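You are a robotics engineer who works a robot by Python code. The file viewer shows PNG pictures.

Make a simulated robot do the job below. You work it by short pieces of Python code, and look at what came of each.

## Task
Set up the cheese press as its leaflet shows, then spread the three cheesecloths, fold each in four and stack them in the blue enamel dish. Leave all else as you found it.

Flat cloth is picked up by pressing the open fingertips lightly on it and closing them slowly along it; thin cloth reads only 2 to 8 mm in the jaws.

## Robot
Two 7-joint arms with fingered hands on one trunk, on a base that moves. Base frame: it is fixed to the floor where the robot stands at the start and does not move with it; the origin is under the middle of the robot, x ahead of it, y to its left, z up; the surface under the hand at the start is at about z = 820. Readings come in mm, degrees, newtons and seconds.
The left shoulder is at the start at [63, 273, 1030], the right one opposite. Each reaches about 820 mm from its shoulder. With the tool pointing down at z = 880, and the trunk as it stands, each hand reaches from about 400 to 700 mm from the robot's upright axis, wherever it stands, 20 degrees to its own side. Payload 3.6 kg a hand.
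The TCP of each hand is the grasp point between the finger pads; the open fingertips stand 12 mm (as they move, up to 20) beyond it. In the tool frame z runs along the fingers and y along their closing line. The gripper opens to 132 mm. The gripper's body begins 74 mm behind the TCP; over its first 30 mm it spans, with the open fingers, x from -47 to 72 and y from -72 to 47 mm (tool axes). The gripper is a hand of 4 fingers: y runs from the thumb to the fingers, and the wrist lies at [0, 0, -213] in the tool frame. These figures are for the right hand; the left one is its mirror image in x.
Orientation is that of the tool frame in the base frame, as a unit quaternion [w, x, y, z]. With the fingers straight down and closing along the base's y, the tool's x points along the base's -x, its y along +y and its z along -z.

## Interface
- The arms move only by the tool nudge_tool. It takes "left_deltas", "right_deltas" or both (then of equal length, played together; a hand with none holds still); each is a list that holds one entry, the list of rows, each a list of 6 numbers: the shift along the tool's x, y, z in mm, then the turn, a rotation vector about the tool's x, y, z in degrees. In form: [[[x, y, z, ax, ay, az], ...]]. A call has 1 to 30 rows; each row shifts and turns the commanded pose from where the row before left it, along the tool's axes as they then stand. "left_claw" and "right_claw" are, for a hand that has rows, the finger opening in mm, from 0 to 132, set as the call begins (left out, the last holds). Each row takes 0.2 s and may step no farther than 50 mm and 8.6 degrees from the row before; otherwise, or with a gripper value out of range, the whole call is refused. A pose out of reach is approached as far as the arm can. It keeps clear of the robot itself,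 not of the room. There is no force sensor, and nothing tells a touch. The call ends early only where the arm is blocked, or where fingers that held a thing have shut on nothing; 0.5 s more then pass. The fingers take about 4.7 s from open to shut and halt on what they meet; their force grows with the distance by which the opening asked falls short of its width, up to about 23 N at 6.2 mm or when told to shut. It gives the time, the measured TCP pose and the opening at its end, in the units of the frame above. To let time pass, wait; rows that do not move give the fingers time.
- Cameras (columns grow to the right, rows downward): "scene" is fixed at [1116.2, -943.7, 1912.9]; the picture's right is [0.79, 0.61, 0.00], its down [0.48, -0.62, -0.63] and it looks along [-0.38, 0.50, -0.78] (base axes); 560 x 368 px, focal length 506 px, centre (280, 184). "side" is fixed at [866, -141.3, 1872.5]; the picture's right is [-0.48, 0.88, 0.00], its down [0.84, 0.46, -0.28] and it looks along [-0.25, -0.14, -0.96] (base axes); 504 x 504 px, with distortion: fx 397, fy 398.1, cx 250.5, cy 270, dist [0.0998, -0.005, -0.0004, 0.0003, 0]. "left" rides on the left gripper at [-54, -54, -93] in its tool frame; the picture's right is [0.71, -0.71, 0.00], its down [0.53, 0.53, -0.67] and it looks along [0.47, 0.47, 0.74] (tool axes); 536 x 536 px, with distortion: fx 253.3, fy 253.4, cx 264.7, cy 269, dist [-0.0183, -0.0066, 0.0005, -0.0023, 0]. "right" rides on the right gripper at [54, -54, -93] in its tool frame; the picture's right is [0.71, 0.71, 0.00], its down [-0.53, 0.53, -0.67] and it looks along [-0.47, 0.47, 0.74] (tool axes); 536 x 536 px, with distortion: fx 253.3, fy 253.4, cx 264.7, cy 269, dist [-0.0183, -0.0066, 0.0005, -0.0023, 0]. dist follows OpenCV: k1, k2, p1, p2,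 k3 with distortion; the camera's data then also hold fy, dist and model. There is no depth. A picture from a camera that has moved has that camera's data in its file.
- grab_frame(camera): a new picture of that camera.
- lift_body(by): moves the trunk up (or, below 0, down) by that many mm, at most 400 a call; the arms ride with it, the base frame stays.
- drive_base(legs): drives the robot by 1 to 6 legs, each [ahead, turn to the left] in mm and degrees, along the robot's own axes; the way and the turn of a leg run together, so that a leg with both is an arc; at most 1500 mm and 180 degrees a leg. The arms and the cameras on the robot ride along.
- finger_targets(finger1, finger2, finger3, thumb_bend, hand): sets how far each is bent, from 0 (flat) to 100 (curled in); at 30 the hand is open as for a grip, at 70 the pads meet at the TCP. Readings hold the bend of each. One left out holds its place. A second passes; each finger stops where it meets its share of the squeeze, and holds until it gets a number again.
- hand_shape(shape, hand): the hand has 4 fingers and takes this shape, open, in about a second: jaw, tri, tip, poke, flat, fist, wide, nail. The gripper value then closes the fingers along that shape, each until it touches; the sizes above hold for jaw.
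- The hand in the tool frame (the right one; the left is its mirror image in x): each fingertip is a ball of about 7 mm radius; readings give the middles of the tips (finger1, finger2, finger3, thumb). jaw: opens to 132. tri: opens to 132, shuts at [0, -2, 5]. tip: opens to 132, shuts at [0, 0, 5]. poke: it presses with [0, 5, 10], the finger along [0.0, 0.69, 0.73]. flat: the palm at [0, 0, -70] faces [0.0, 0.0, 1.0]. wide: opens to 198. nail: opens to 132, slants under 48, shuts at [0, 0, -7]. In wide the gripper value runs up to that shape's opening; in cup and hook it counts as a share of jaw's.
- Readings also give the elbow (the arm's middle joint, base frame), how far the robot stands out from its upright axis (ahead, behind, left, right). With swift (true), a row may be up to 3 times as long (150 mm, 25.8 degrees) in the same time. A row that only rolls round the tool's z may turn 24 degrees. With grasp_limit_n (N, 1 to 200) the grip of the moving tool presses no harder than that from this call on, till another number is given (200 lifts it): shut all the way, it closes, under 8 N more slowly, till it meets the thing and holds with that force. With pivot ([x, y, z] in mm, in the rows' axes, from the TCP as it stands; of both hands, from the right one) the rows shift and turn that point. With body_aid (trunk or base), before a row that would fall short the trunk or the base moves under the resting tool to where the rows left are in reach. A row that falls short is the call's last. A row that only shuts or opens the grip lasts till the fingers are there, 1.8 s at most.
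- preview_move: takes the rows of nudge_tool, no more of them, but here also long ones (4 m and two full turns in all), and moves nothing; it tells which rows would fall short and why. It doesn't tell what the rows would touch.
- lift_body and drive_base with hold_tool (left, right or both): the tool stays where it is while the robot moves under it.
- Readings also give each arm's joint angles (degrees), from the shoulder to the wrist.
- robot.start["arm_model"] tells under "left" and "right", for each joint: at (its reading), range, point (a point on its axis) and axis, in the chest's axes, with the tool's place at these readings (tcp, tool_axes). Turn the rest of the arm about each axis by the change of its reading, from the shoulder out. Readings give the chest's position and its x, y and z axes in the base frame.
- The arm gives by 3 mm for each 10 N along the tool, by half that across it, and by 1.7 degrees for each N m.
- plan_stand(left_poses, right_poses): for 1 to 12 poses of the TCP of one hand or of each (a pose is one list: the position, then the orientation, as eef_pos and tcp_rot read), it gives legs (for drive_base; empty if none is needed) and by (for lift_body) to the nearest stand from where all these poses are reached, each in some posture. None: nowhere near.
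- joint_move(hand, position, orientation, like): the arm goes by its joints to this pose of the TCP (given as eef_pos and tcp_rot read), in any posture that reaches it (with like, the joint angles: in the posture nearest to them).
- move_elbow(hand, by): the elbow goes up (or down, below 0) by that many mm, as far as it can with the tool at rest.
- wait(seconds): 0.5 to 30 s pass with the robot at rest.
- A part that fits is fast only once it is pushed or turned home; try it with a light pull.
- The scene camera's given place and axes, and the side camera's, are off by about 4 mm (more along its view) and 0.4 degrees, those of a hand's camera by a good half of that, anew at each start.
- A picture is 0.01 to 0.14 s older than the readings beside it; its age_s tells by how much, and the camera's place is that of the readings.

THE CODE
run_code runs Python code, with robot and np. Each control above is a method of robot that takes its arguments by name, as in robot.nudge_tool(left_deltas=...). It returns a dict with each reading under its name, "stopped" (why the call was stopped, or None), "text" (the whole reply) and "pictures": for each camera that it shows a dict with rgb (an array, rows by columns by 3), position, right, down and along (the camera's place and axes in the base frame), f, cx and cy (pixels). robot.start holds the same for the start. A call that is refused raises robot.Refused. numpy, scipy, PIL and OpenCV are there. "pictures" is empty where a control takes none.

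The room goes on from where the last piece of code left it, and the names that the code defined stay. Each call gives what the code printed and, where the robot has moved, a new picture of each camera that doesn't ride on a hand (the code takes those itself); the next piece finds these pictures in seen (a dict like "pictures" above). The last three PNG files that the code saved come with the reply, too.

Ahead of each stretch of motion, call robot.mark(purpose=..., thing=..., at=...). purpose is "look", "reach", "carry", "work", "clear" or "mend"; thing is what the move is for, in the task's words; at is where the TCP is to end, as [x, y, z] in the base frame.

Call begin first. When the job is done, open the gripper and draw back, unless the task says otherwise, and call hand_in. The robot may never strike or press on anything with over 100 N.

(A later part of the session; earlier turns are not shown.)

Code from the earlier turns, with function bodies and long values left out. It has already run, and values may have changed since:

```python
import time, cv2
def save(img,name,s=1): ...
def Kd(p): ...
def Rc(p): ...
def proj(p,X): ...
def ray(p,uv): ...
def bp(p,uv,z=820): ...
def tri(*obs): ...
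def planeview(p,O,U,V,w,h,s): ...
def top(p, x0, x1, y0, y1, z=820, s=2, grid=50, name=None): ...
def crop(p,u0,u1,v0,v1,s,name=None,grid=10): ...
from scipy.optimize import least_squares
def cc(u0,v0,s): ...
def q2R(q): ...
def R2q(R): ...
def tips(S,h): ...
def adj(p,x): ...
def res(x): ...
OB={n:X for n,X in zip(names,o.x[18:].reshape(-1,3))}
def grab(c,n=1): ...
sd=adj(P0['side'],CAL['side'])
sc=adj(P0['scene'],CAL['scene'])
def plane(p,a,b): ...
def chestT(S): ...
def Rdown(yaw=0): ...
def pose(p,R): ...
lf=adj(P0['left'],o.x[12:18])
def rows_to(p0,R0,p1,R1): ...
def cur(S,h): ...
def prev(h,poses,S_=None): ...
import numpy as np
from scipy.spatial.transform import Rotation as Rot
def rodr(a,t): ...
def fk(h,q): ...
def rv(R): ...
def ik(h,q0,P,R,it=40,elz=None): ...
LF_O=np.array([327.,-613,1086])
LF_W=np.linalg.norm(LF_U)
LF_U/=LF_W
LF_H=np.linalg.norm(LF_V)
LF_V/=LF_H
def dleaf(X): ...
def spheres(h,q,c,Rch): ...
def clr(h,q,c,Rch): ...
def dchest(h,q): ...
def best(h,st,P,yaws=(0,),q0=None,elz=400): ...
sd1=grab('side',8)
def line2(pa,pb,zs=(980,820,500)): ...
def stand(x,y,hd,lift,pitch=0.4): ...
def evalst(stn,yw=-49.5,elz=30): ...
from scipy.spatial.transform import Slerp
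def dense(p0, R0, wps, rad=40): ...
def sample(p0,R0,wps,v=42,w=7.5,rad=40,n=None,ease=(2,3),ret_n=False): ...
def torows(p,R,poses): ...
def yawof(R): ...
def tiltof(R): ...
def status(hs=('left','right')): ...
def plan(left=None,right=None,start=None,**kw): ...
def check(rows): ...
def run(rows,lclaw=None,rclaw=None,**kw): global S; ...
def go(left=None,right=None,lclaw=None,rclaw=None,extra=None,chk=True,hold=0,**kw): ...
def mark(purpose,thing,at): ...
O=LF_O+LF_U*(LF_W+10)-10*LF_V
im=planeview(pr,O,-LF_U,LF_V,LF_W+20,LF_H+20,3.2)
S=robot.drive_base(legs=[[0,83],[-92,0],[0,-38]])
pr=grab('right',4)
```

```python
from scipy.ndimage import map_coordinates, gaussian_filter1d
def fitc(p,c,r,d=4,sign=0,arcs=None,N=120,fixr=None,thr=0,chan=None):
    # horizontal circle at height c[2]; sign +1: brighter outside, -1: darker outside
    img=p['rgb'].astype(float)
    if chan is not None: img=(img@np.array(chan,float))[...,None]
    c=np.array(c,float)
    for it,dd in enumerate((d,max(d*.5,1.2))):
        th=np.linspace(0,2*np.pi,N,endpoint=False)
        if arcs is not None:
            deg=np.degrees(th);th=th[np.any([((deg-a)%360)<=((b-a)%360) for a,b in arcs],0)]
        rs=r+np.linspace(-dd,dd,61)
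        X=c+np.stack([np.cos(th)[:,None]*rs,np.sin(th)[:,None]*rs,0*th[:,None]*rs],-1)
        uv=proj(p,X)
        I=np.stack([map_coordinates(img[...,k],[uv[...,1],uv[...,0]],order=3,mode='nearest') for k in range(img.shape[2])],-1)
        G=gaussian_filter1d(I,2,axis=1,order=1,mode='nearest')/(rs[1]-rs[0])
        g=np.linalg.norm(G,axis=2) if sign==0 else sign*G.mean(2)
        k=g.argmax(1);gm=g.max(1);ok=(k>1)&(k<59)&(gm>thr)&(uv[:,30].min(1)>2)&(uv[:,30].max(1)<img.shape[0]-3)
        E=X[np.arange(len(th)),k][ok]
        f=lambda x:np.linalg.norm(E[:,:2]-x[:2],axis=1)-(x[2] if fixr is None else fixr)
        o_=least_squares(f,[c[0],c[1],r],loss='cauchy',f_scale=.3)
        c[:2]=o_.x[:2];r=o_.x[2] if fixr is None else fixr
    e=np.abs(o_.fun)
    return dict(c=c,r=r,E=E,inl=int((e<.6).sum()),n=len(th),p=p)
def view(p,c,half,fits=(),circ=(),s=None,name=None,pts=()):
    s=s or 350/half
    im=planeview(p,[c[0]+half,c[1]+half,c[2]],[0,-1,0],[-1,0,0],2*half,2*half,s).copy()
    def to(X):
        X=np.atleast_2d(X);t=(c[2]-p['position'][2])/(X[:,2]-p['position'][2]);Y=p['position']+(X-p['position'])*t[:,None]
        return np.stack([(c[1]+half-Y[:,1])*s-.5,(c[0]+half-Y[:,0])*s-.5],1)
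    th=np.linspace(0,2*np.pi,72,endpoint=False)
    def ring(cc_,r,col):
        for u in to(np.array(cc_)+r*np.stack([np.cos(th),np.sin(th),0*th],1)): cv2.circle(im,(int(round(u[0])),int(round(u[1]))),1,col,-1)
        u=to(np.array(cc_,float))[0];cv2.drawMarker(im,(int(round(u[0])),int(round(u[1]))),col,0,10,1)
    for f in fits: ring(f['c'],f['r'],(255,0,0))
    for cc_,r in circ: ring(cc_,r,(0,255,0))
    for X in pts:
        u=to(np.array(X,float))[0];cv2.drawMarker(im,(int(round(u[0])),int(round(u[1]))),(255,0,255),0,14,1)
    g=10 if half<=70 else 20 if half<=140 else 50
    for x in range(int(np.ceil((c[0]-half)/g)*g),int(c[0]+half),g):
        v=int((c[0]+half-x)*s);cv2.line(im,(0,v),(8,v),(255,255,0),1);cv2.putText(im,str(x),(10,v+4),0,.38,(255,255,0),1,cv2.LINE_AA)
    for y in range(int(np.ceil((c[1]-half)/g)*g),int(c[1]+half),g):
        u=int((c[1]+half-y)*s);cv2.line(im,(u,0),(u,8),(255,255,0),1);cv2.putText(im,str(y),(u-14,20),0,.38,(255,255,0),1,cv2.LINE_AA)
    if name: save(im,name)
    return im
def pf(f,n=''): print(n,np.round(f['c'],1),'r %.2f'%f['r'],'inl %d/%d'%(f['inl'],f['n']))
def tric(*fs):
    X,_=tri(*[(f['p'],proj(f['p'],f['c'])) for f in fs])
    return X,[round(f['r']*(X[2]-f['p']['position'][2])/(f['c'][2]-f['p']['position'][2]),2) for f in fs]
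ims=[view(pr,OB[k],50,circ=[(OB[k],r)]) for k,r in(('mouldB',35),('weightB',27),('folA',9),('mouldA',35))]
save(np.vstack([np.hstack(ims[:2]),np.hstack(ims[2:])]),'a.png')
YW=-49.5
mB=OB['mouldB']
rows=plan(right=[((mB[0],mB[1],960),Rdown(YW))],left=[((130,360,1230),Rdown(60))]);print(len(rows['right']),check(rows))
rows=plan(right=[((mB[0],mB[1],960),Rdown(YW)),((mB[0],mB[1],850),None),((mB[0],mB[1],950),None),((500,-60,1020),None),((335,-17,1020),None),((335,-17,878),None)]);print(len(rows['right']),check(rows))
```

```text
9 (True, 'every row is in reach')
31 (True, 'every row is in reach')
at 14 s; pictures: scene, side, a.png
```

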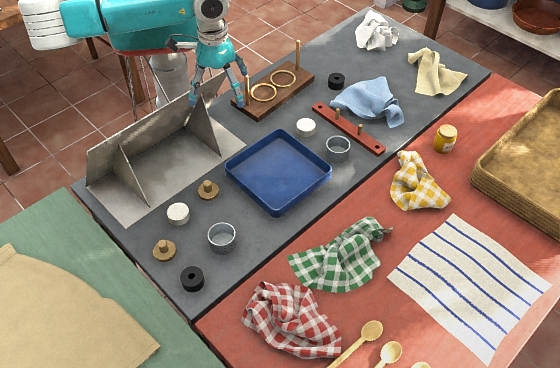

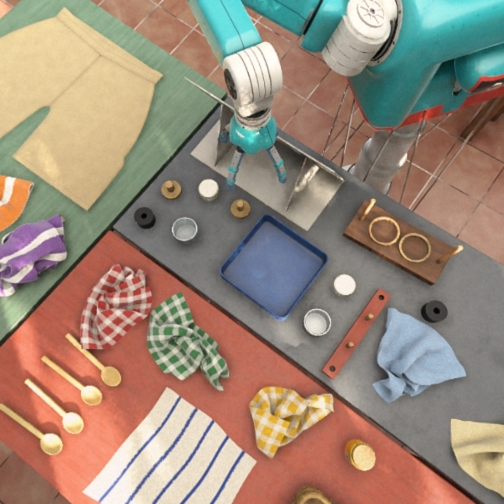

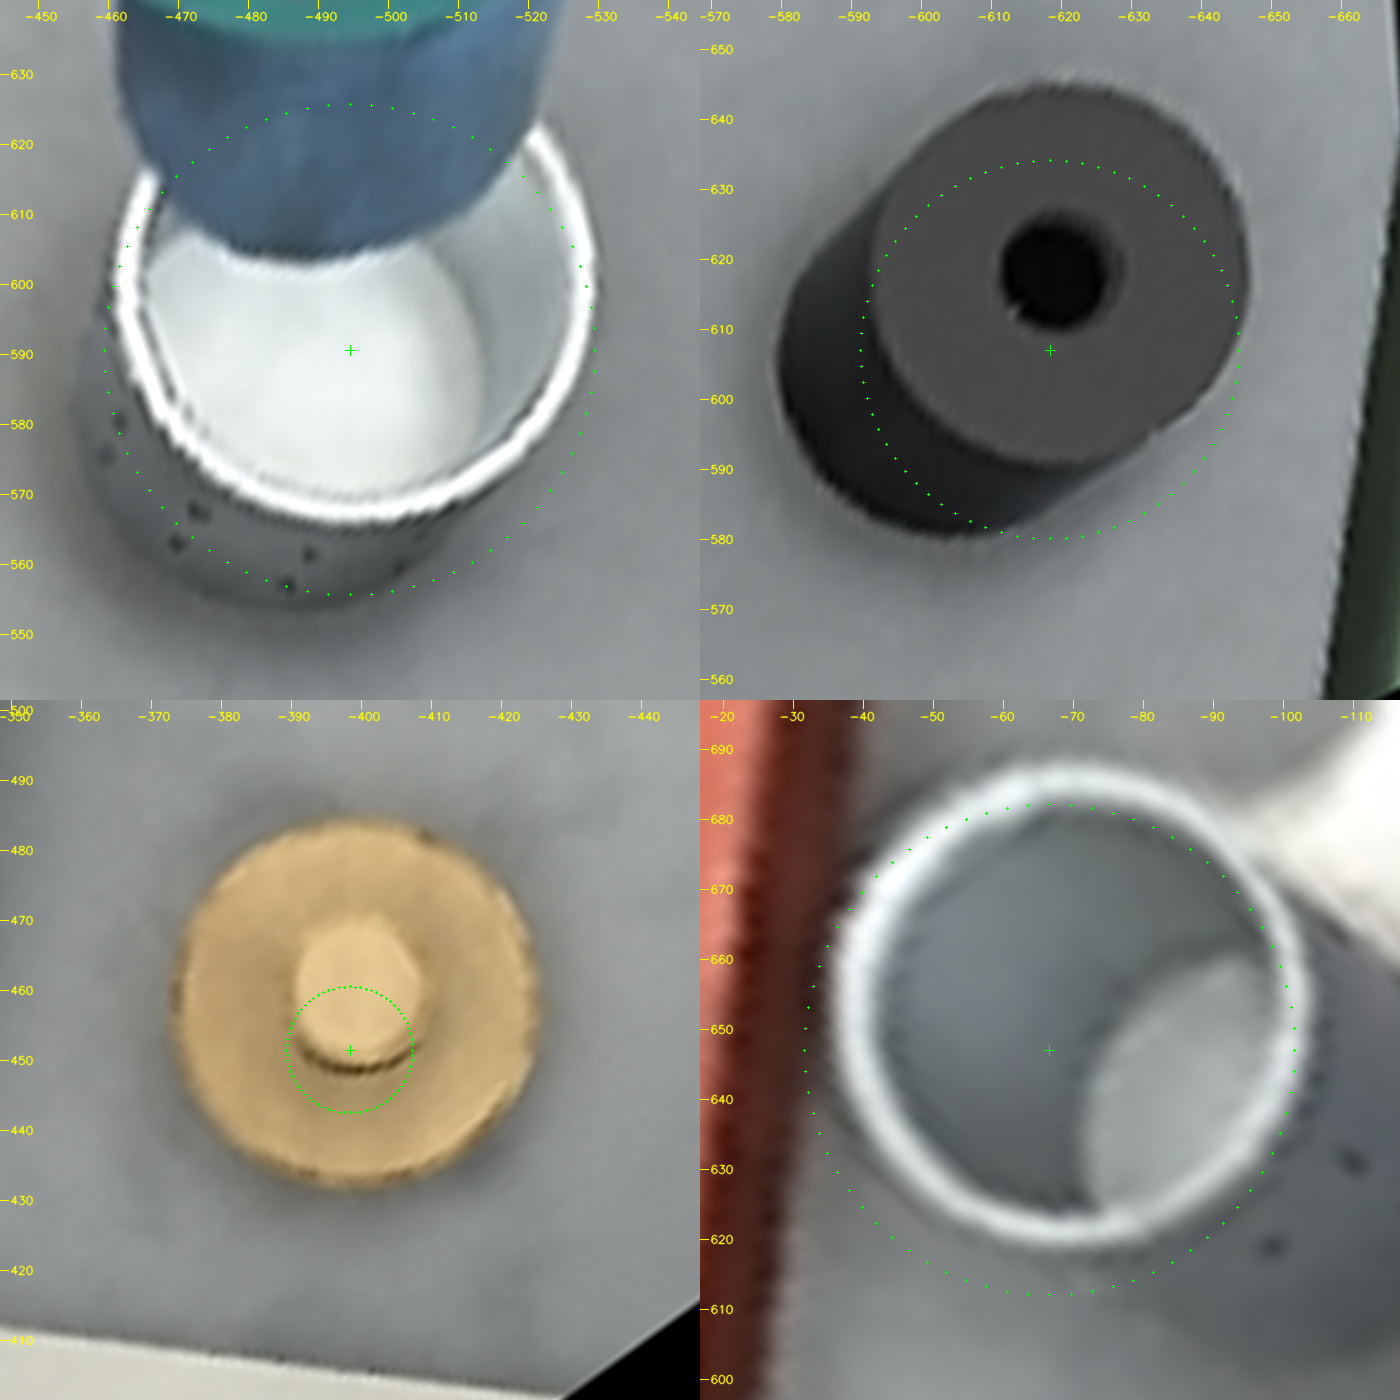

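```python
pr_prev=pr
def told(X):
    X=np.array(X,float);return X+np.array([9-0.007*(X[1]+400),-1.5+0.007*(X[0]-550),0])
mB=told(OB['mouldB']);print(mB)
mark('reach','mould',(mB[0],mB[1],930))
go(right=[((mB[0],mB[1],1000),Rdown(YW)),((mB[0],mB[1],930),None)],left=[((130,360,1230),Rdown(60))],rclaw=98)
pr=grab('right',4);save(pr['rgb'],'r.png',2)
f1=fitc(pr,mB,34.5,d=4,sign=-1);f2=fitc(pr,mB,31,d=4,sign=1);pf(f1);pf(f2)
view(pr,mB,55,[f1,f2],name='a.png');
```

```text
[ 600.33617041 -495.73629447  865.41062285]
left [ 130.4  359.2 1231.8] yaw 59.8 tilt [0.1 0.1] open 131.8 q [ 98  64 -66 103 -69 102 -14] elb [-147  411 1376] leafclr 582
right [ 600.6 -495.6  929.9] yaw -49.5 tilt [-0.  -0.1] open 96.2 q [  75  121 -131   94  117  -40  -27] elb [ 403 -516 1355] leafclr 163
t 16.9 base [0.5, -106.1, 46.1] chest [2.8, -104.8, 1252.4] stopped None
 [ 596.1 -497.5  865.4] r 33.45 inl 120/120
 [ 596.1 -497.5  865.4] r 30.86 inl 120/120
at 17 s; pictures: scene, side, r.png, a.png
```

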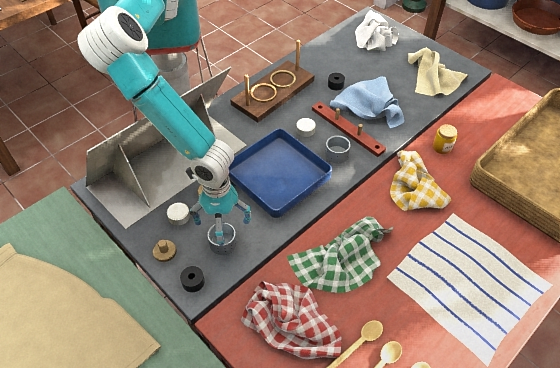

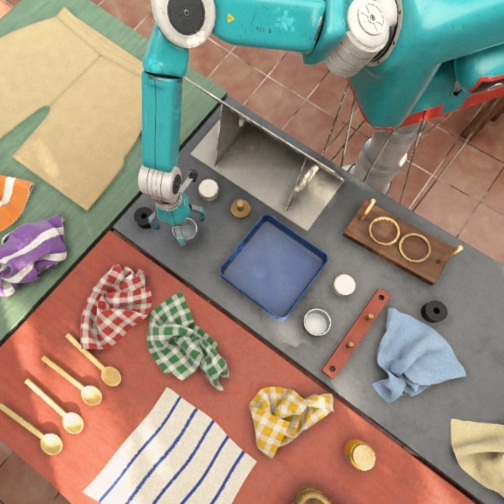

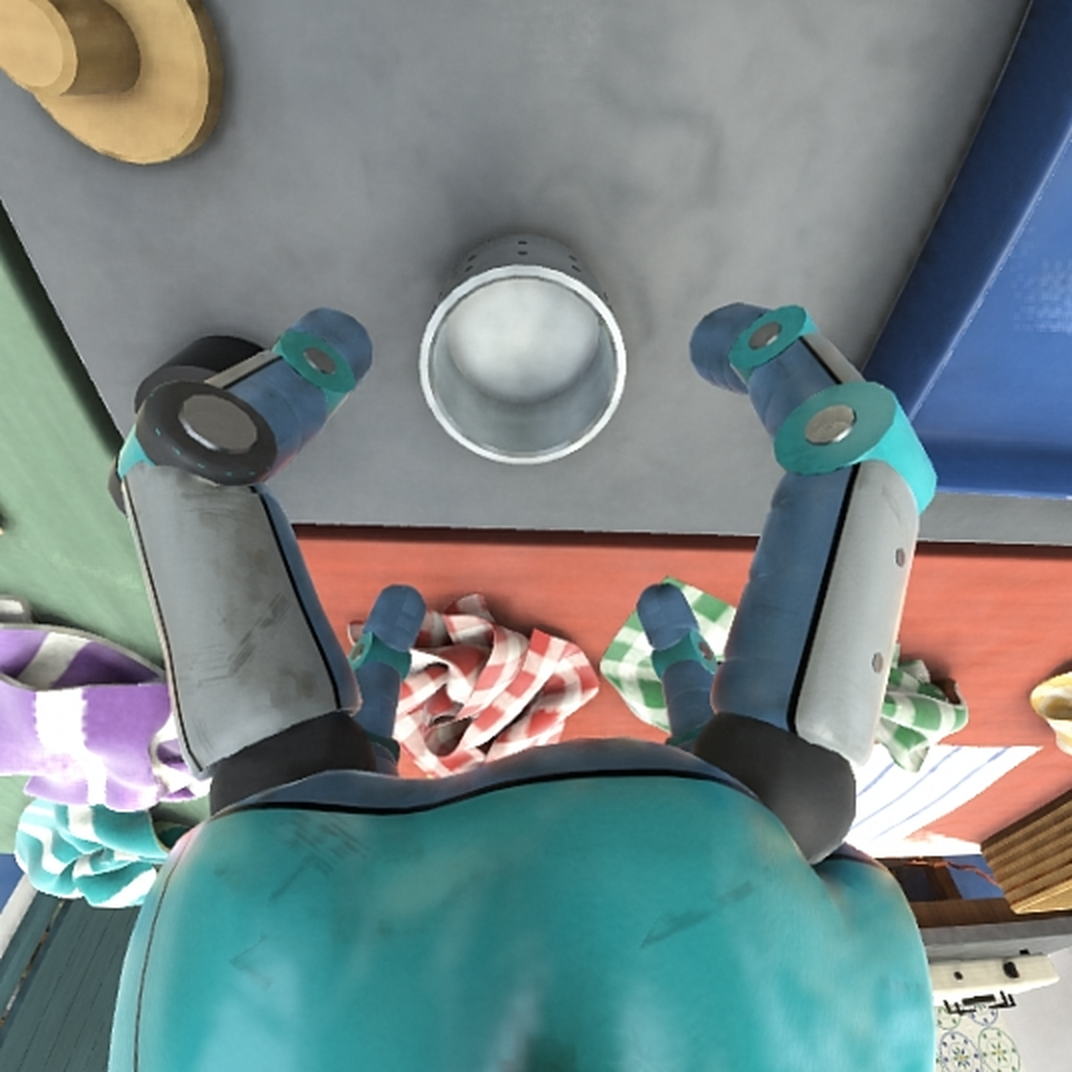

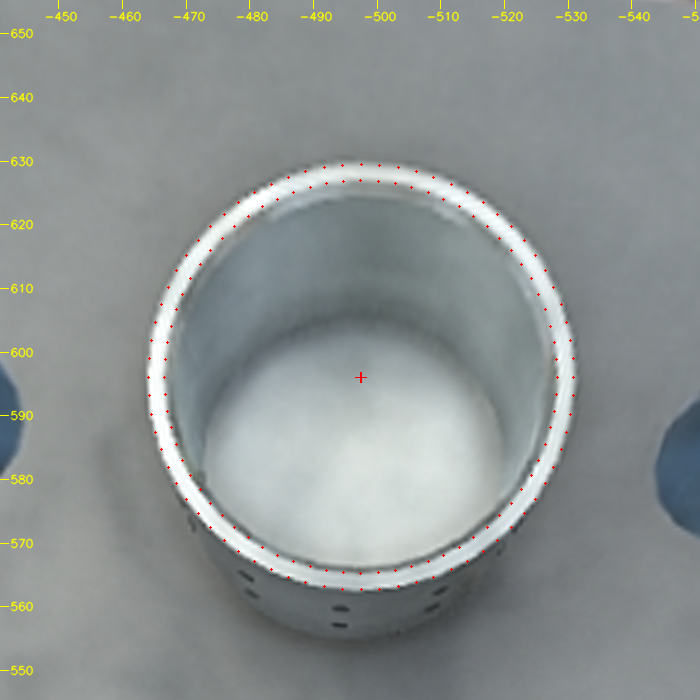

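```python
fa=fitc(pr,f1['c'],33.5,d=2,sign=-1)
mark('reach','mould',(597.5,-497,853))
go(right=[((597.5,-497,853),Rdown(YW))],v=30)
pr=grab('right',4);save(pr['rgb'],'r.png',2)
fb=fitc(pr,f1['c'],33.5,d=4,sign=-1);pf(fb)
print(tric(fa,fb))
view(pr,f1['c'],55,[fb],name='a.png');
```

```text
right [ 598.  -496.8  853.1] yaw -49.3 tilt [-0.2  0.2] open 96.2 q [  54  106 -128   88  142  -24  -43] elb [ 461 -475 1322] leafclr 144
t 18.4 base [0.5, -106.1, 46.1] chest [3.0, -104.4, 1251.7] stopped None
 [ 593.  -494.3  865.4] r 32.48 inl 116/120
(array([ 599.01905227, -496.20560519,  858.56486699]), [np.float64(34.89), np.float64(35.21)])
at 18 s; pictures: scene, side, r.png, a.png
```

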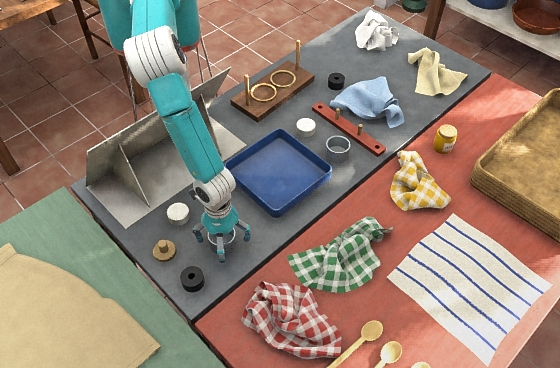

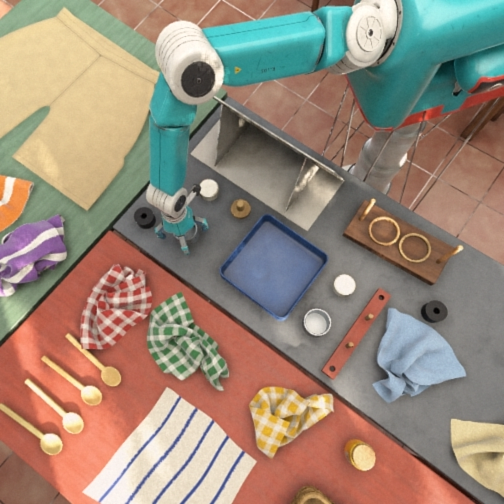

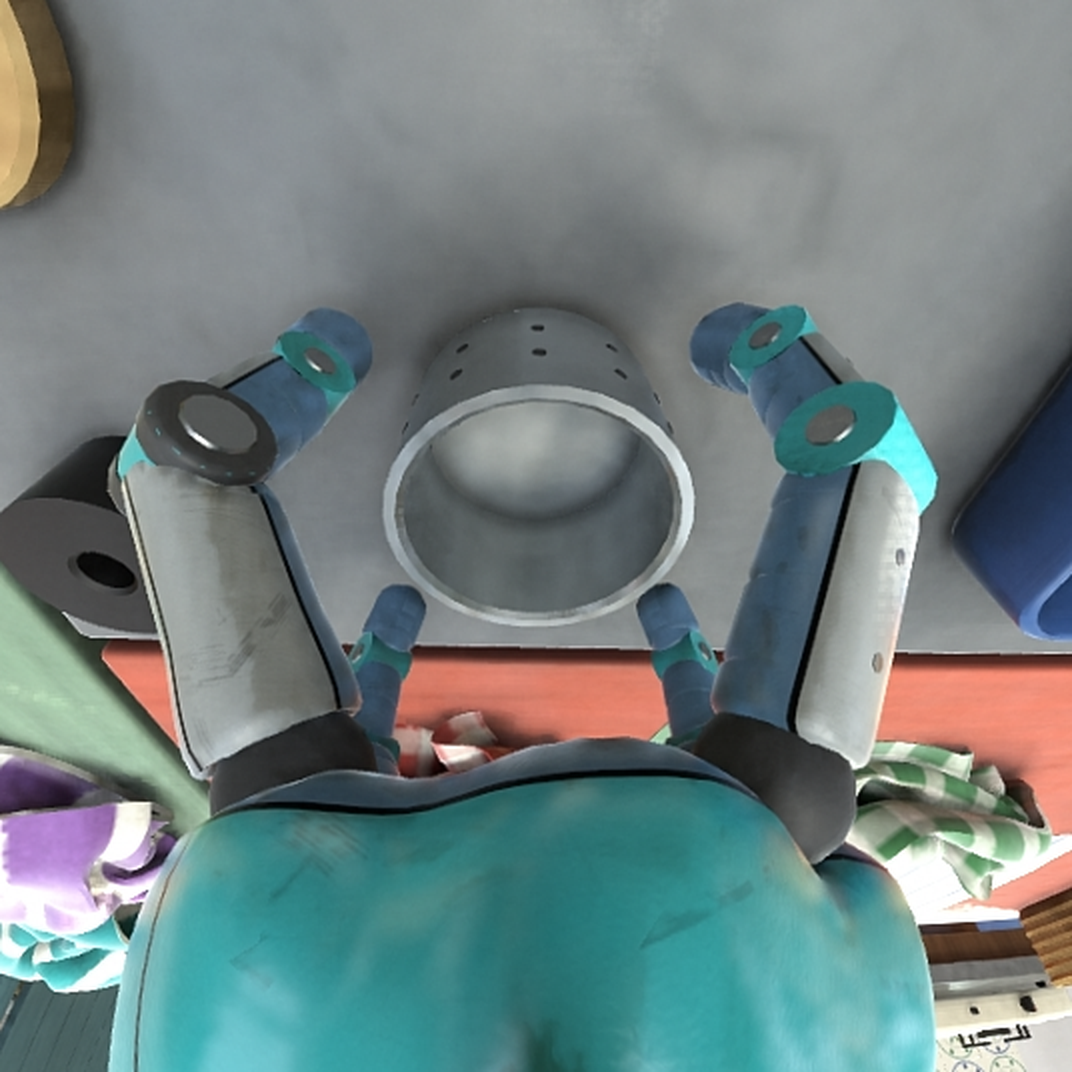

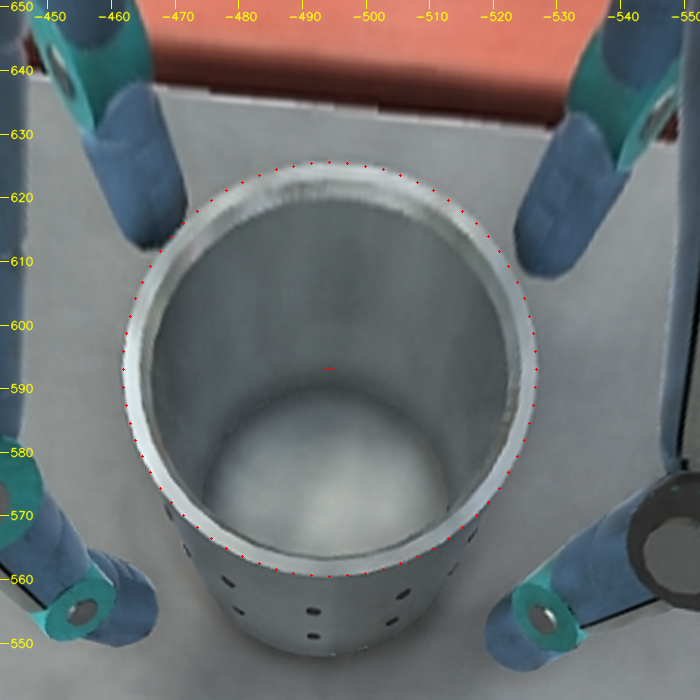

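```python
def drawtips(p,h,name,s=3,box=(130,400,130,340),r=7):
    u0,u1,v0,v1=box
    im=crop(p,u0,u1,v0,v1,s)
    for X in tips(S,h):
        d=X-p['position'];d/=np.linalg.norm(d);a=np.cross(d,[0,0,1]);a/=np.linalg.norm(a);b=np.cross(d,a)
        th=np.linspace(0,2*np.pi,40)[:,None]
        for u in proj(p,np.vstack([X+r*(np.cos(th)*a+np.sin(th)*b),X])):
            cv2.circle(im,(int((u[0]-u0+.5)*s),int((u[1]-v0+.5)*s)),1,(255,0,0),-1)
    save(im,name)
drawtips(pr,'right','a.png',s=5)
print(S['right_fingertips'],S['right_bend'])
p_,R_=cur(S,'right');print(R_.T@(pr['position']-p_))
```

```text
[[55.7, 0.3, 4.9], [0.0, 55.9, 5.4], [-56.0, -1.0, 4.7], [-0.5, -54.7, 4.9]] [40.0, 40.0, 40.0, 42.0]
[ 53.72547934 -53.19203089 -93.56880206]
at 18 s; pictures: a.png
```

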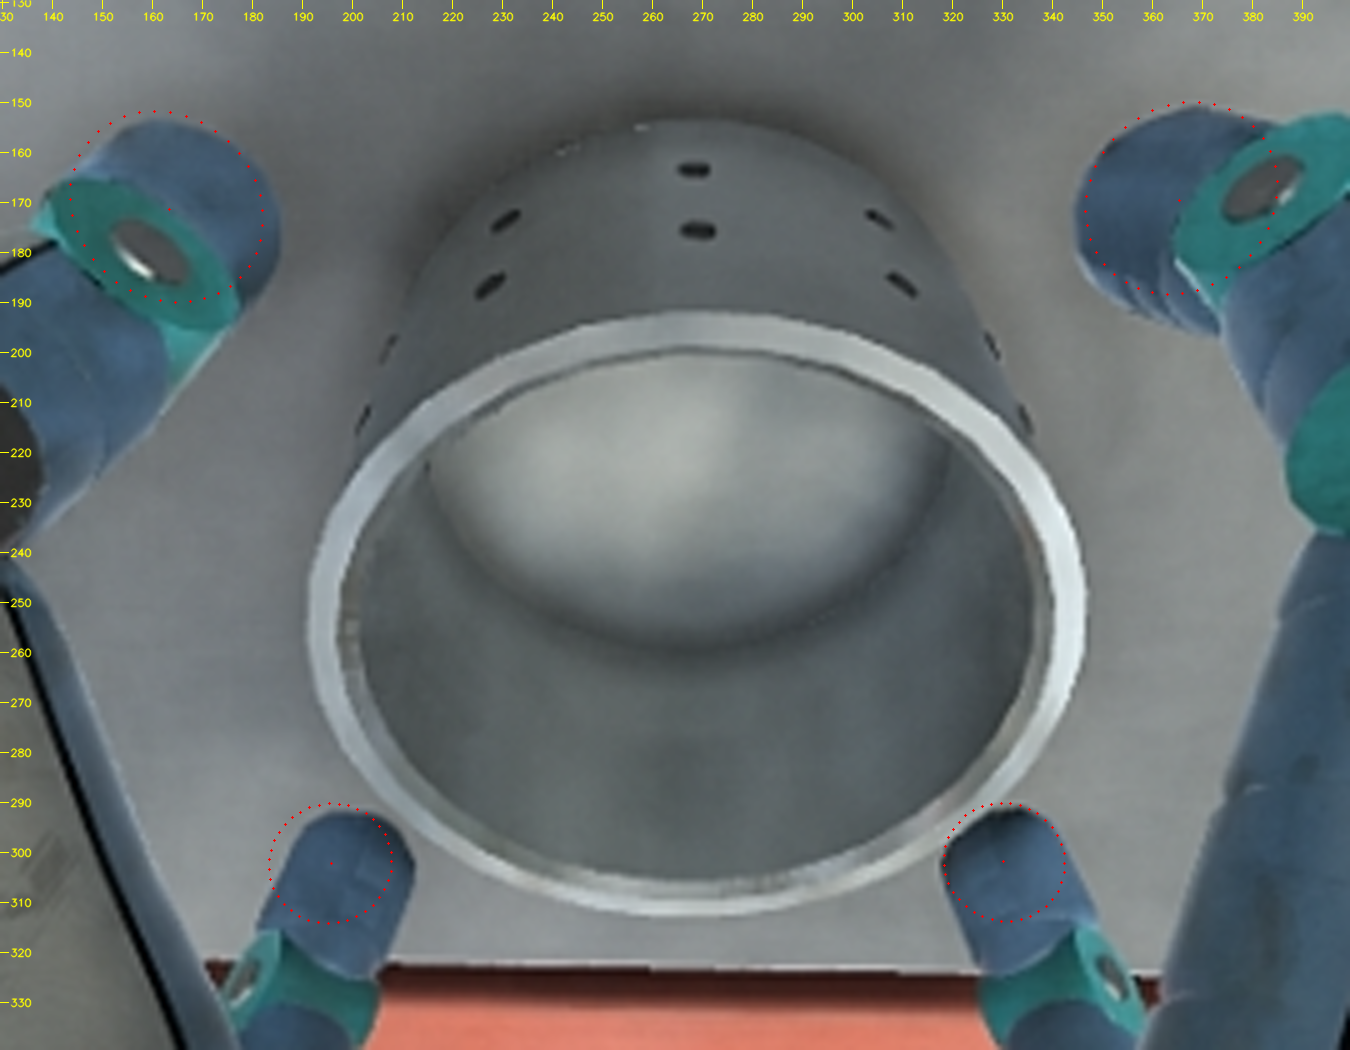

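```python
mark('reach','mould',(598.5,-495.5,849))
go(right=[((598.5,-495.5,849),Rdown(YW))],n=2,hold=5,rclaw=0,extra=dict(grasp_limit_n=10),chk=False)
print(S['right_fingertips'])
pr=grab('right',4);save(pr['rgb'],'r.png',2)
def held(p,h,c0,r,**kw):
    # centre of a level circle of known radius r, in the tool frame
    f=fitc(p,c0,r,**kw);k=r/f['r'];X=p['position']+(f['c']-p['position'])*k
    P_,R_=cur(S,h);return f,X,R_.T@(X-P_)
f,X,T=held(pr,'right',(599,-495,858.6),35.1,d=4,sign=-1);pf(f);print(X,T)
view(pr,f['c'],55,[f],name='a.png');
```

```text
right [ 598.5 -495.3  849.3] yaw -49.8 tilt [ 0.2 -0.2] open 67.5 q [  55  105 -129   88  141  -23  -41] elb [ 463 -473 1319] leafclr 143
t 20.2 base [0.5, -106.1, 46.1] chest [3.0, -104.6, 1251.7] stopped None
[[40.9, -0.1, 5.0], [0.1, 34.7, 5.1], [-37.5, 0.0, 5.1], [0.0, -44.4, 4.9]]
 [ 601.6 -496.8  858.6] r 35.30 inl 119/120
[ 601.19469398 -496.7780097   859.0686011 ] [-2.91188159  1.10285457 -9.75582458]
at 20 s; pictures: scene, side, r.png, a.png
```

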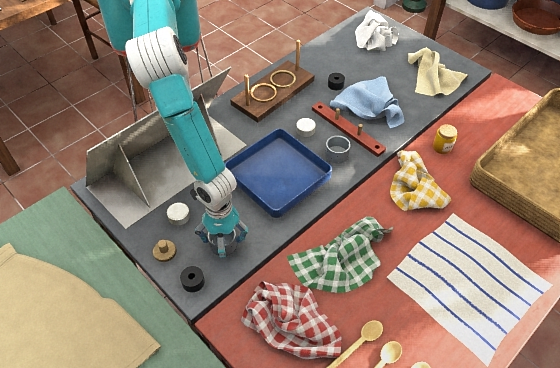

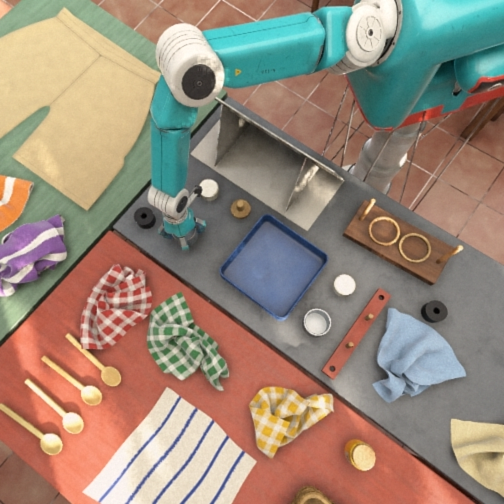

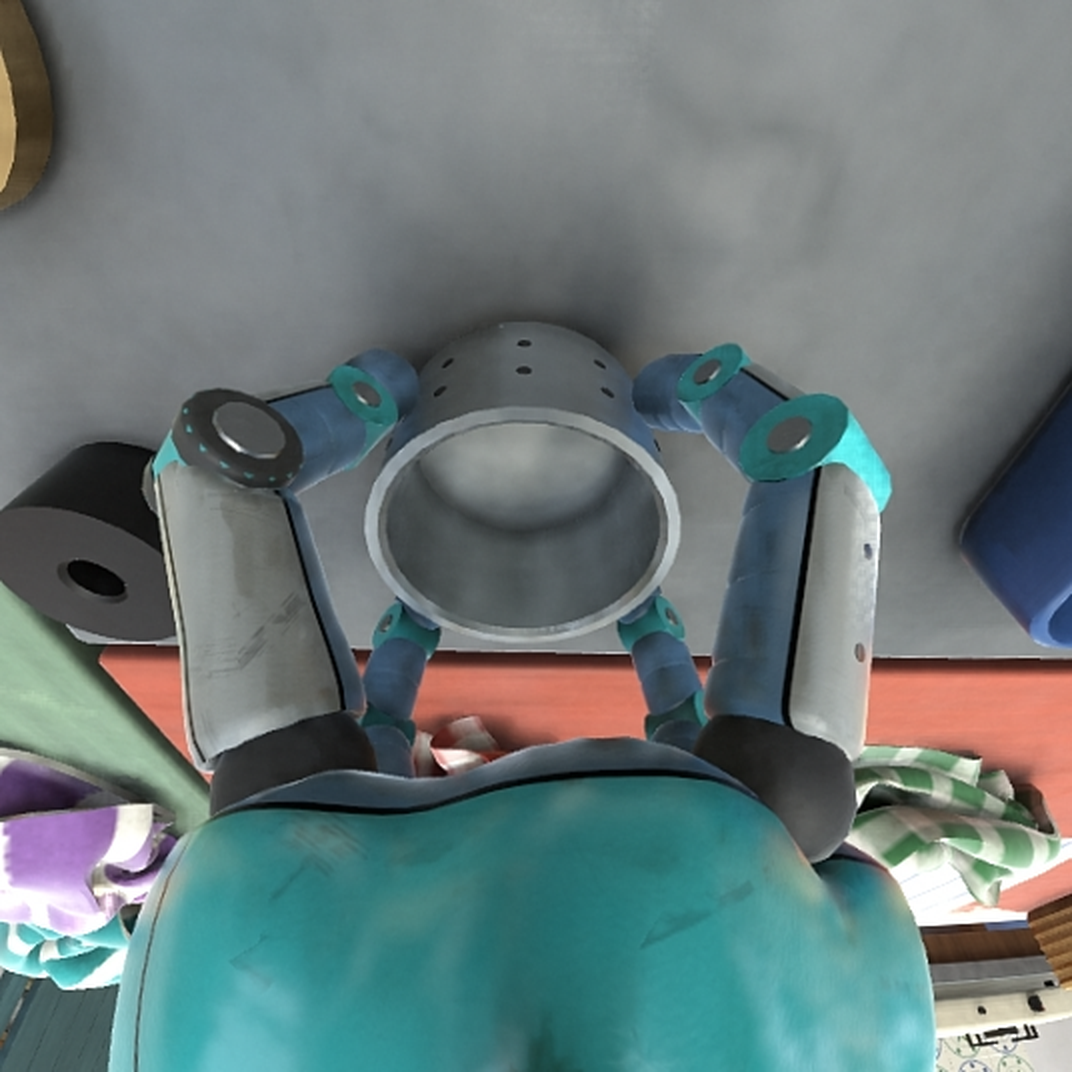

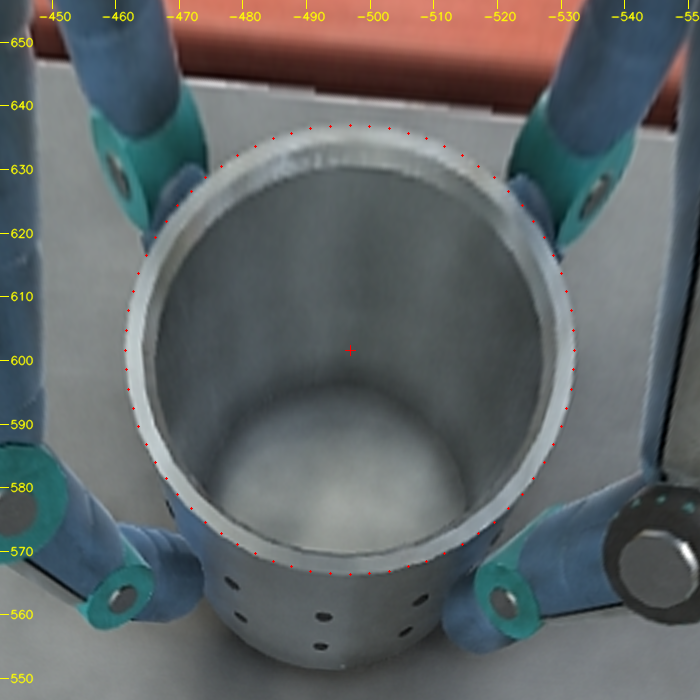

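```python
drawtips(pr,'right','a.png',s=5)
for k in('mouldA','mouldB'):
    for nm,p in(('side',sd),('scene',sc)):
        a=fitc(p,OB[k],35,d=4,sign=-1);b=fitc(p,OB[k],30,d=4,sign=1);print(k,nm,round(a['r'],2),round(b['r'],2),round((a['r']+b['r'])/2,2),a['inl'],b['inl'])
a=fitc(pr_prev,told(OB['mouldB']),35,d=3,sign=-1,arcs=[(70,290)]);b=fitc(pr_prev,a['c'],31,d=3,sign=1,arcs=[(70,290)]);pf(a);pf(b)
for k in('ringR','ringL'):
    for nm,p in(('side',sd1),('left',lf)):
        a=fitc(p,OB[k],43,d=4,sign=-1);b=fitc(p,OB[k],36,d=4,sign=1);print(k,nm,np.round(a['c'],1),np.round(b['c'],1),round(a['r'],2),round(b['r'],2),a['inl'],b['inl'])
for k in('curdA','curdB'):
    a=fitc(sd,OB[k],27,d=4,sign=-1);pf(a,k)
view(lf,(338,28,852),110,name='b.png',s=6);
```

```text
mouldA side 34.62 30.89 32.76 120 106
mouldA scene 34.44 29.85 32.14 101 91
mouldB side 34.62 30.56 32.59 110 89
mouldB scene 34.28 30.75 32.52 105 107
 [ 600.3 -495.2  865.4] r 34.15 inl 73/73
 [ 599.8 -495.2  865.4] r 31.14 inl 68/73
ringR side [333.3 -15.7 855.3] [333.9 -16.  855.3] 41.07 35.24 98 84
ringR left [332.2 -15.  855.3] [333.  -15.4 855.3] 41.06 34.78 120 97
ringL side [340.1  73.6 855.3] [340.9  74.  855.3] 41.0 34.97 117 111
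ringL left [339.1  74.2 855.3] [339.7  73.2 855.3] 40.9 34.6 118 113
curdA [519.7 -45.  849. ] r 27.83 inl 98/120
curdB [ 447.2 -505.2  849. ] r 27.91 inl 115/120
at 20 s; pictures: a.png, b.png
```

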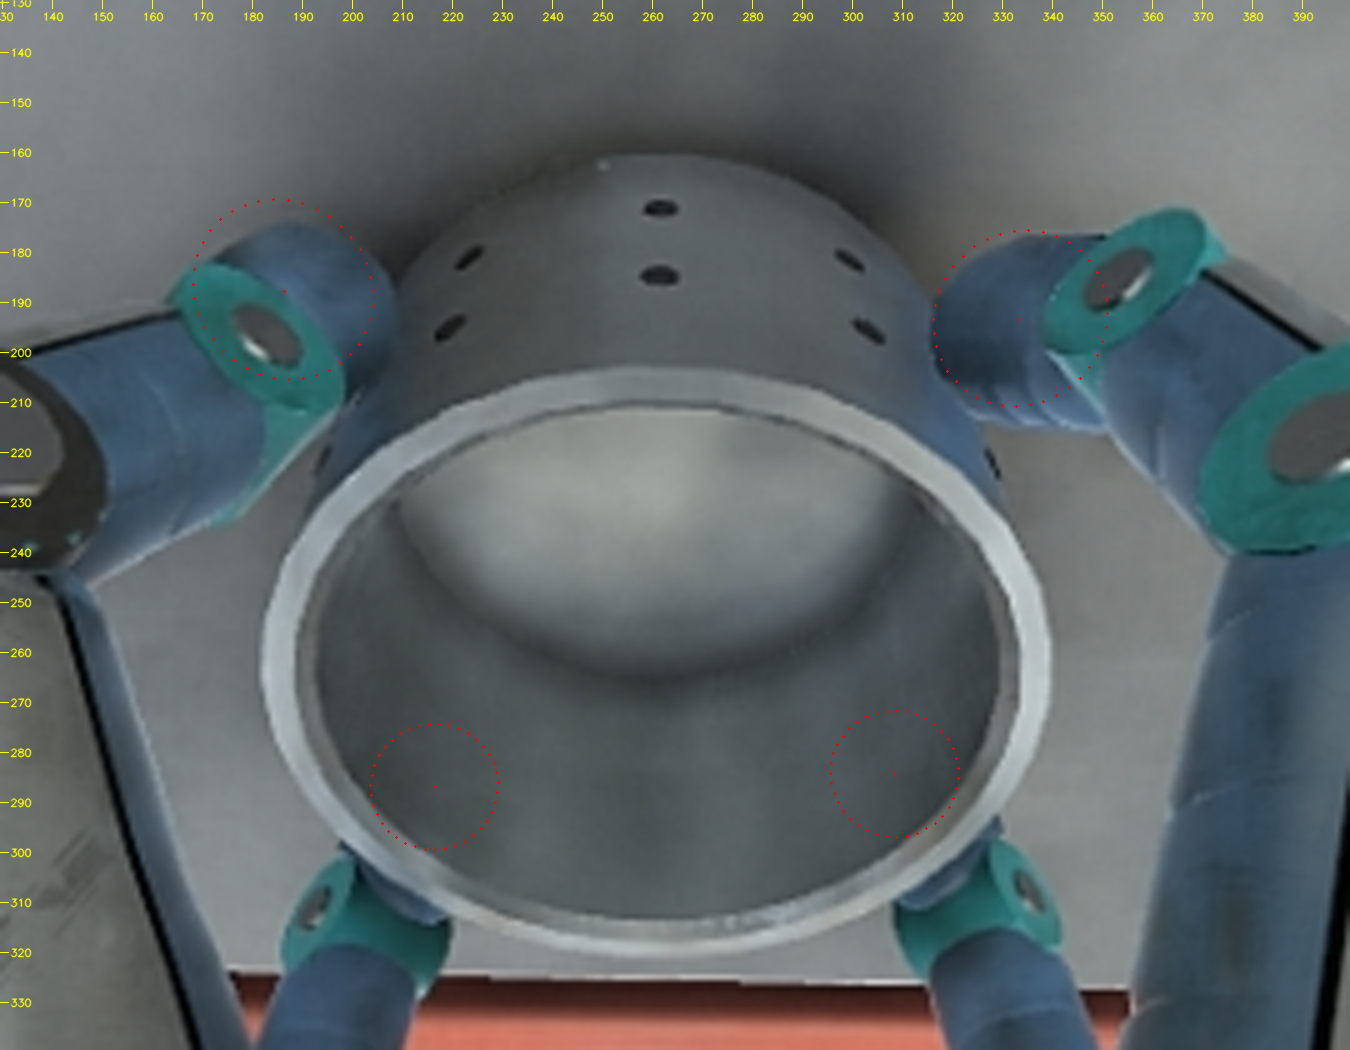

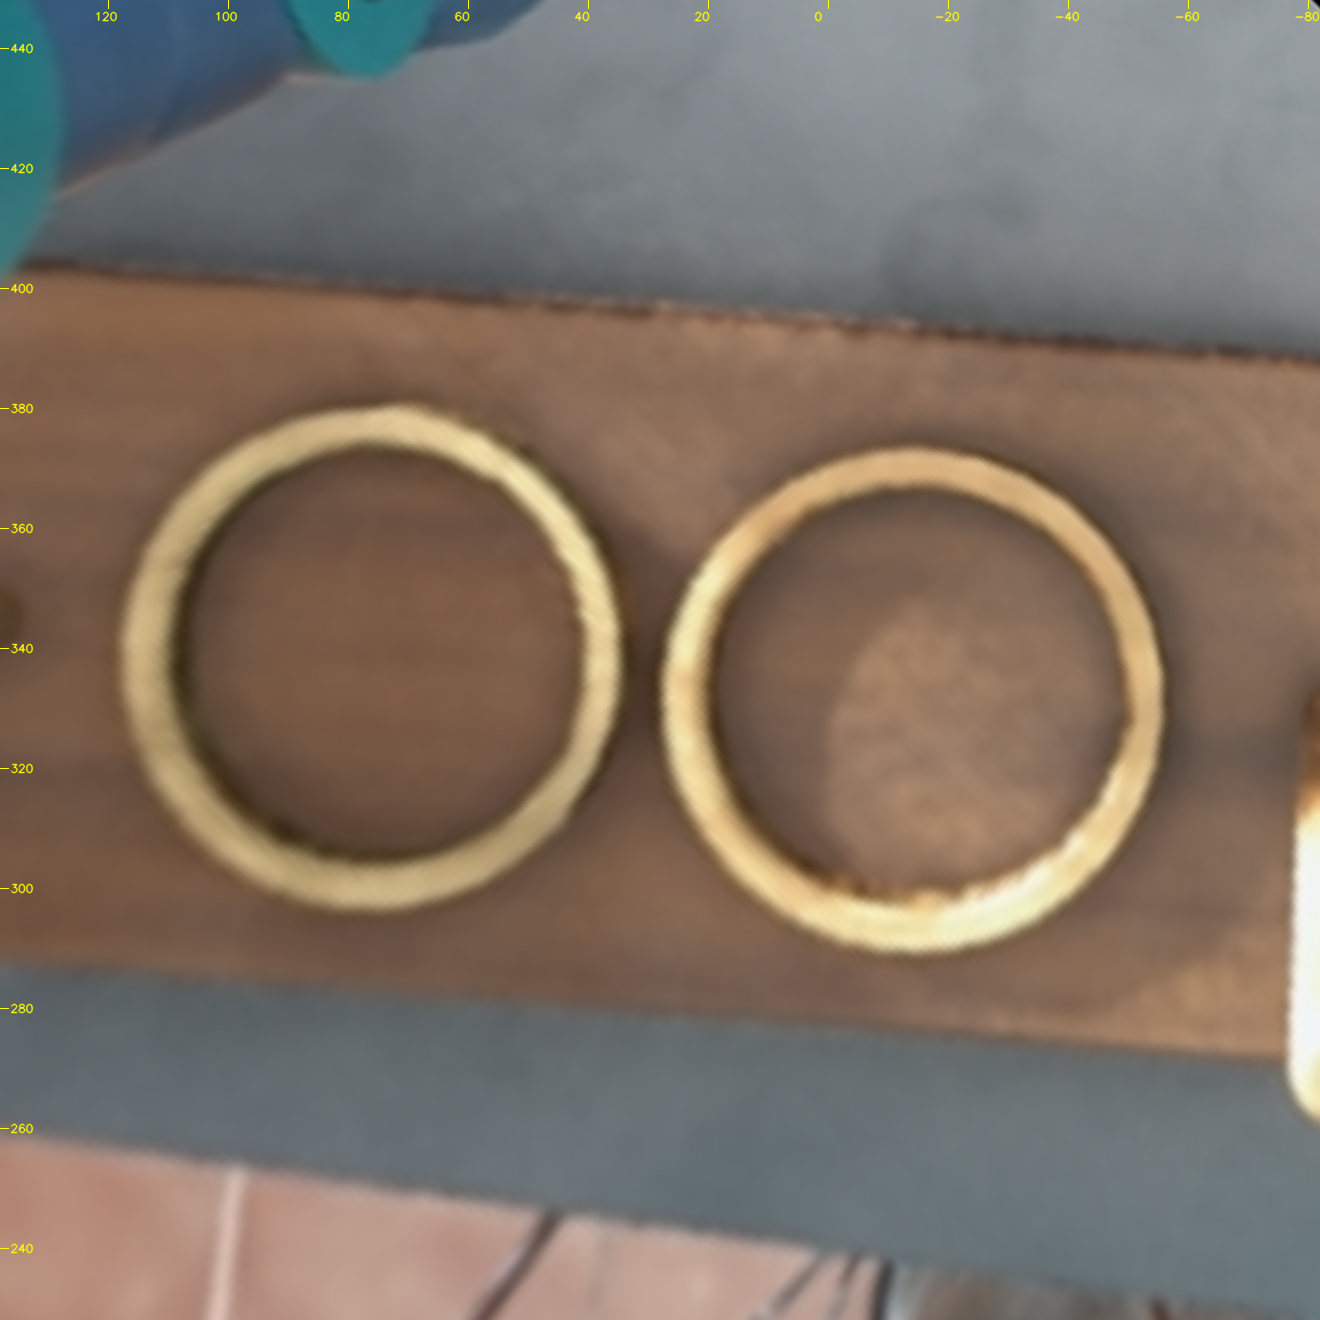

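```python
RM=34.0
rR=told(OB['ringR']);print(rR)
def simpath(h,rows,q0=None):
    # rough guess of the leaflet clearance along the rows with least joint motion
    c,Rch=chestT(S);p,R=cur(S,h);q=np.array(S[h+'_joint angles']);out=[]
    for x in rows:
        p=p+R@np.array(x[:3]);R=R@Rot.from_rotvec(np.radians(x[3:])).as_matrix()
        q,e=ik(h,q,Rch.T@(p-c),Rch.T@R);out.append((round(clr(h,q,c,Rch)),round(e)))
    return out,np.round(q)
LF_O=LF_O+np.array([9,-3,0])
wp=[((598.5,-495,935),None),((545,-60,1000),None,120),((rR[0]+43,rR[1]-3,990),Rdown(YW))]
rows=plan(right=wp);print(simpath('right',rows['right']))
mark('carry','mould',(rR[0],rR[1],875))
go(right=wp)
pr=grab('right',4);save(pr['rgb'],'r.png',2)
a=fitc(pr,rR,41,d=5,sign=-1);b=fitc(pr,a['c'],35,d=3,sign=1);pf(a);pf(b)
view(pr,rR,60,[a,b],name='a.png');
```

```text
[341.26087832 -20.59893489 855.31484677]
([(150, 0), (160, 0), (149, 0), (137, 0), (126, 0), (116, 0), (105, 0), (94, 0), (84, 0), (75, 0), (80, 0), (94, 0), (112, 0), (126, 0), (118, 0), (115, 0), (117, 0), (119, 0)], array([ 84.,  64., -93., 132.,  83., -70.,  91.]))
right [382.4 -24.2 990.2] yaw -49.5 tilt [-0.1  0.4] open 64.3 q [ 75  64 -83 133  81 -77  90] elb [ 543 -256 1275] leafclr 118
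t 24.3 base [0.5, -106.1, 46.1] chest [3.0, -104.2, 1252.4] stopped None
 [341.4 -20.4 855.3] r 43.30 inl 39/120
 [340.7 -19.9 855.3] r 33.59 inl 50/120
at 24 s; pictures: scene, side, r.png, a.png
```

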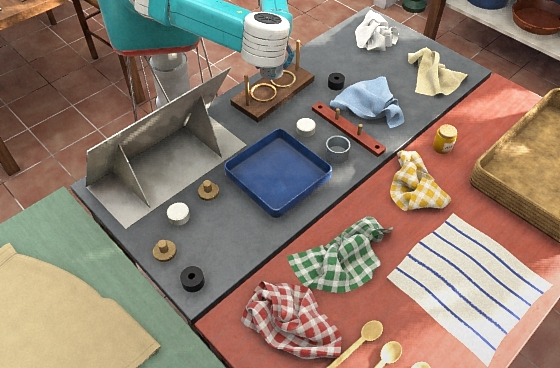

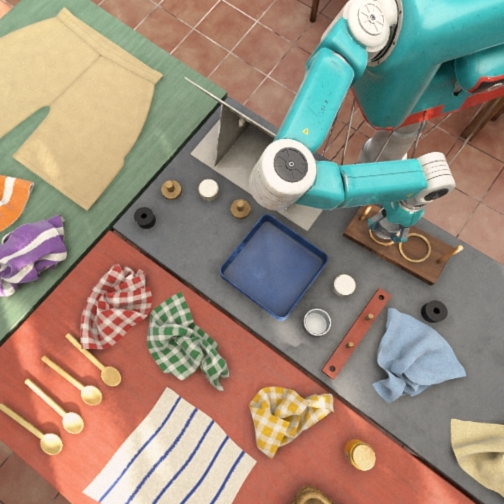

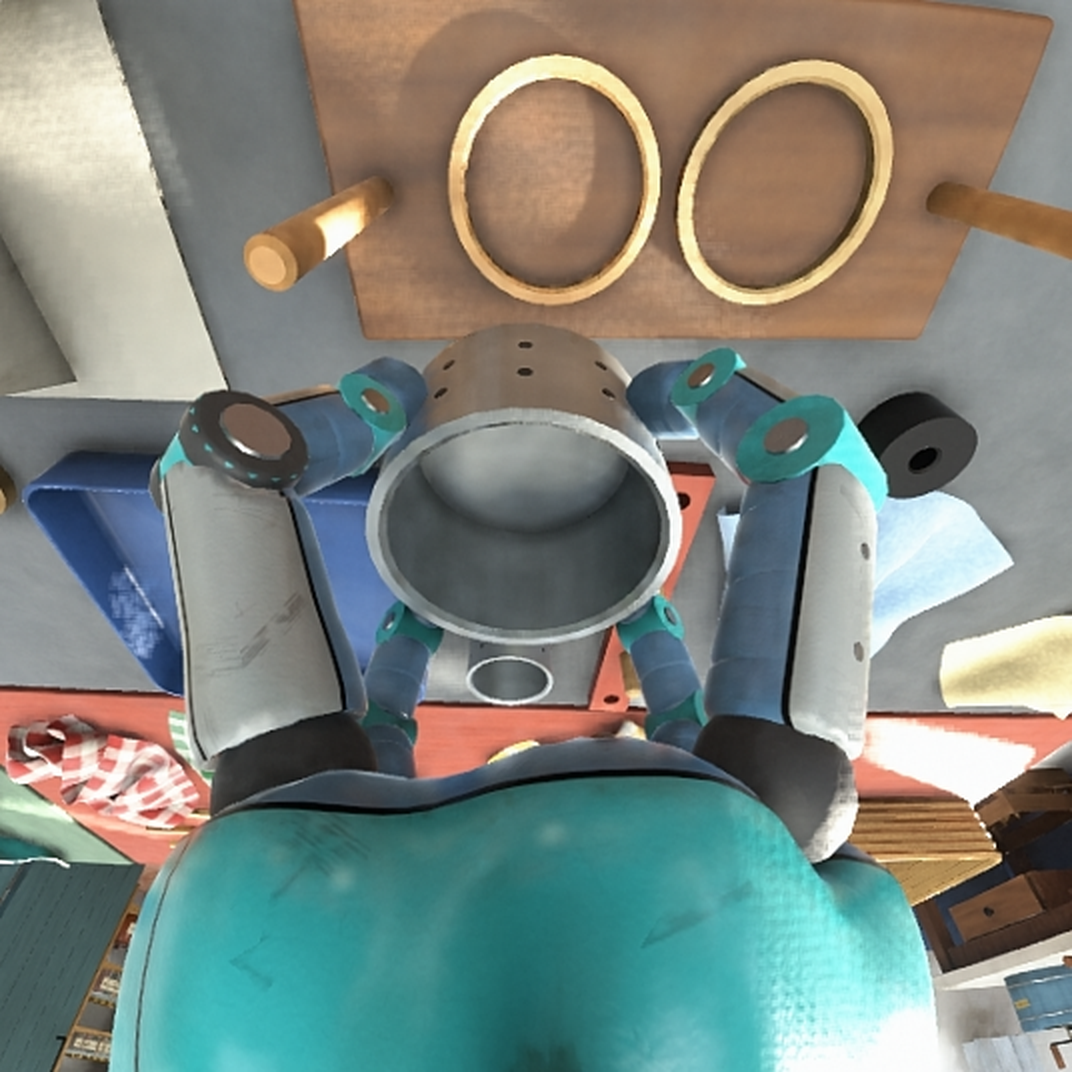

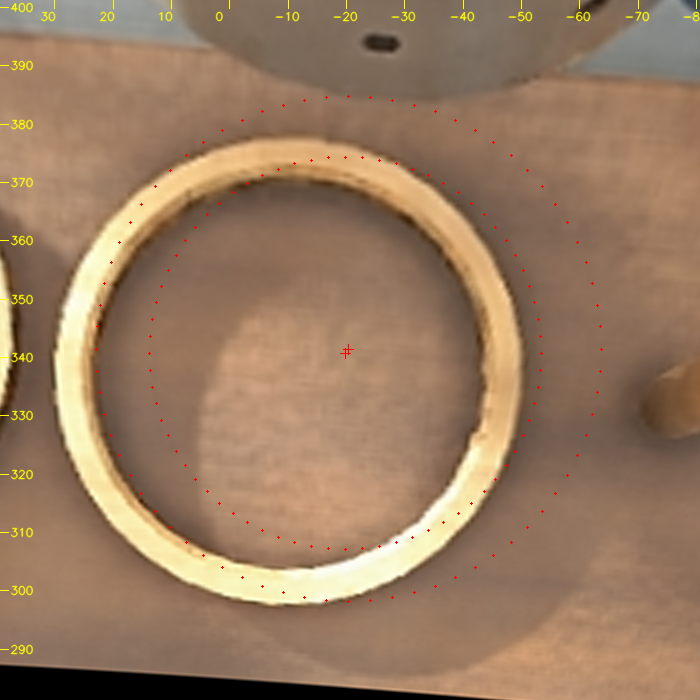

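```python
pA=pr
a=fitc(pr,(337.7,-10,855.3),40,d=3,sign=-1);b=fitc(pr,a['c'],34,d=2,sign=1);pf(a);pf(b)
a2=fitc(pr,(344,78,855.3),40,d=5,sign=-1);b2=fitc(pr,a2['c'],34,d=2,sign=1);pf(a2);pf(b2)
D=np.linalg.norm(a2['c']-a['c']);k=90/D;cam=pr['position']
print(D,k,cam+(a['c']-cam)*k,cam+(a2['c']-cam)*k,a['r']*k,b['r']*k)
P_,R_=cur(S,'right')
f,X,T=held(pr,'right',P_+[0,0,12],RM,d=4,sign=-1);pf(f);print(X,T,X-P_)
i1=view(pr,a['c'],55,[a,b]);i2=view(pr,a2['c'],55,[a2,b2]);i3=view(pr,f['c'],55,[f]);i4=view(pr,(334,-78,959),20)
save(np.vstack([np.hstack([i1,i2]),np.hstack([i3,i4])]),'a.png')
```

```text
[337.6 -10.  855.3] r 39.89 inl 120/120
 [337.4 -10.  855.3] r 33.80 inl 120/120
 [344.   77.5 855.3] r 40.00 inl 120/120
 [343.7  76.9 855.3] r 33.95 inl 112/120
87.72395417382313 1.0259455452916193 [338.33174008  -9.80758682 849.36884835] [344.99374714  79.94550595 849.36884835] 40.926206207623665 34.67611172878192
 [ 383.6  -25.  1002.2] r 34.30 inl 111/120
[ 382.92242378  -24.9672215  1002.91516958] [ -0.84459814  -0.05236427 -12.72088852] [ 0.52242378 -0.7672215  12.71516958]
at 24 s; pictures: a.png
```

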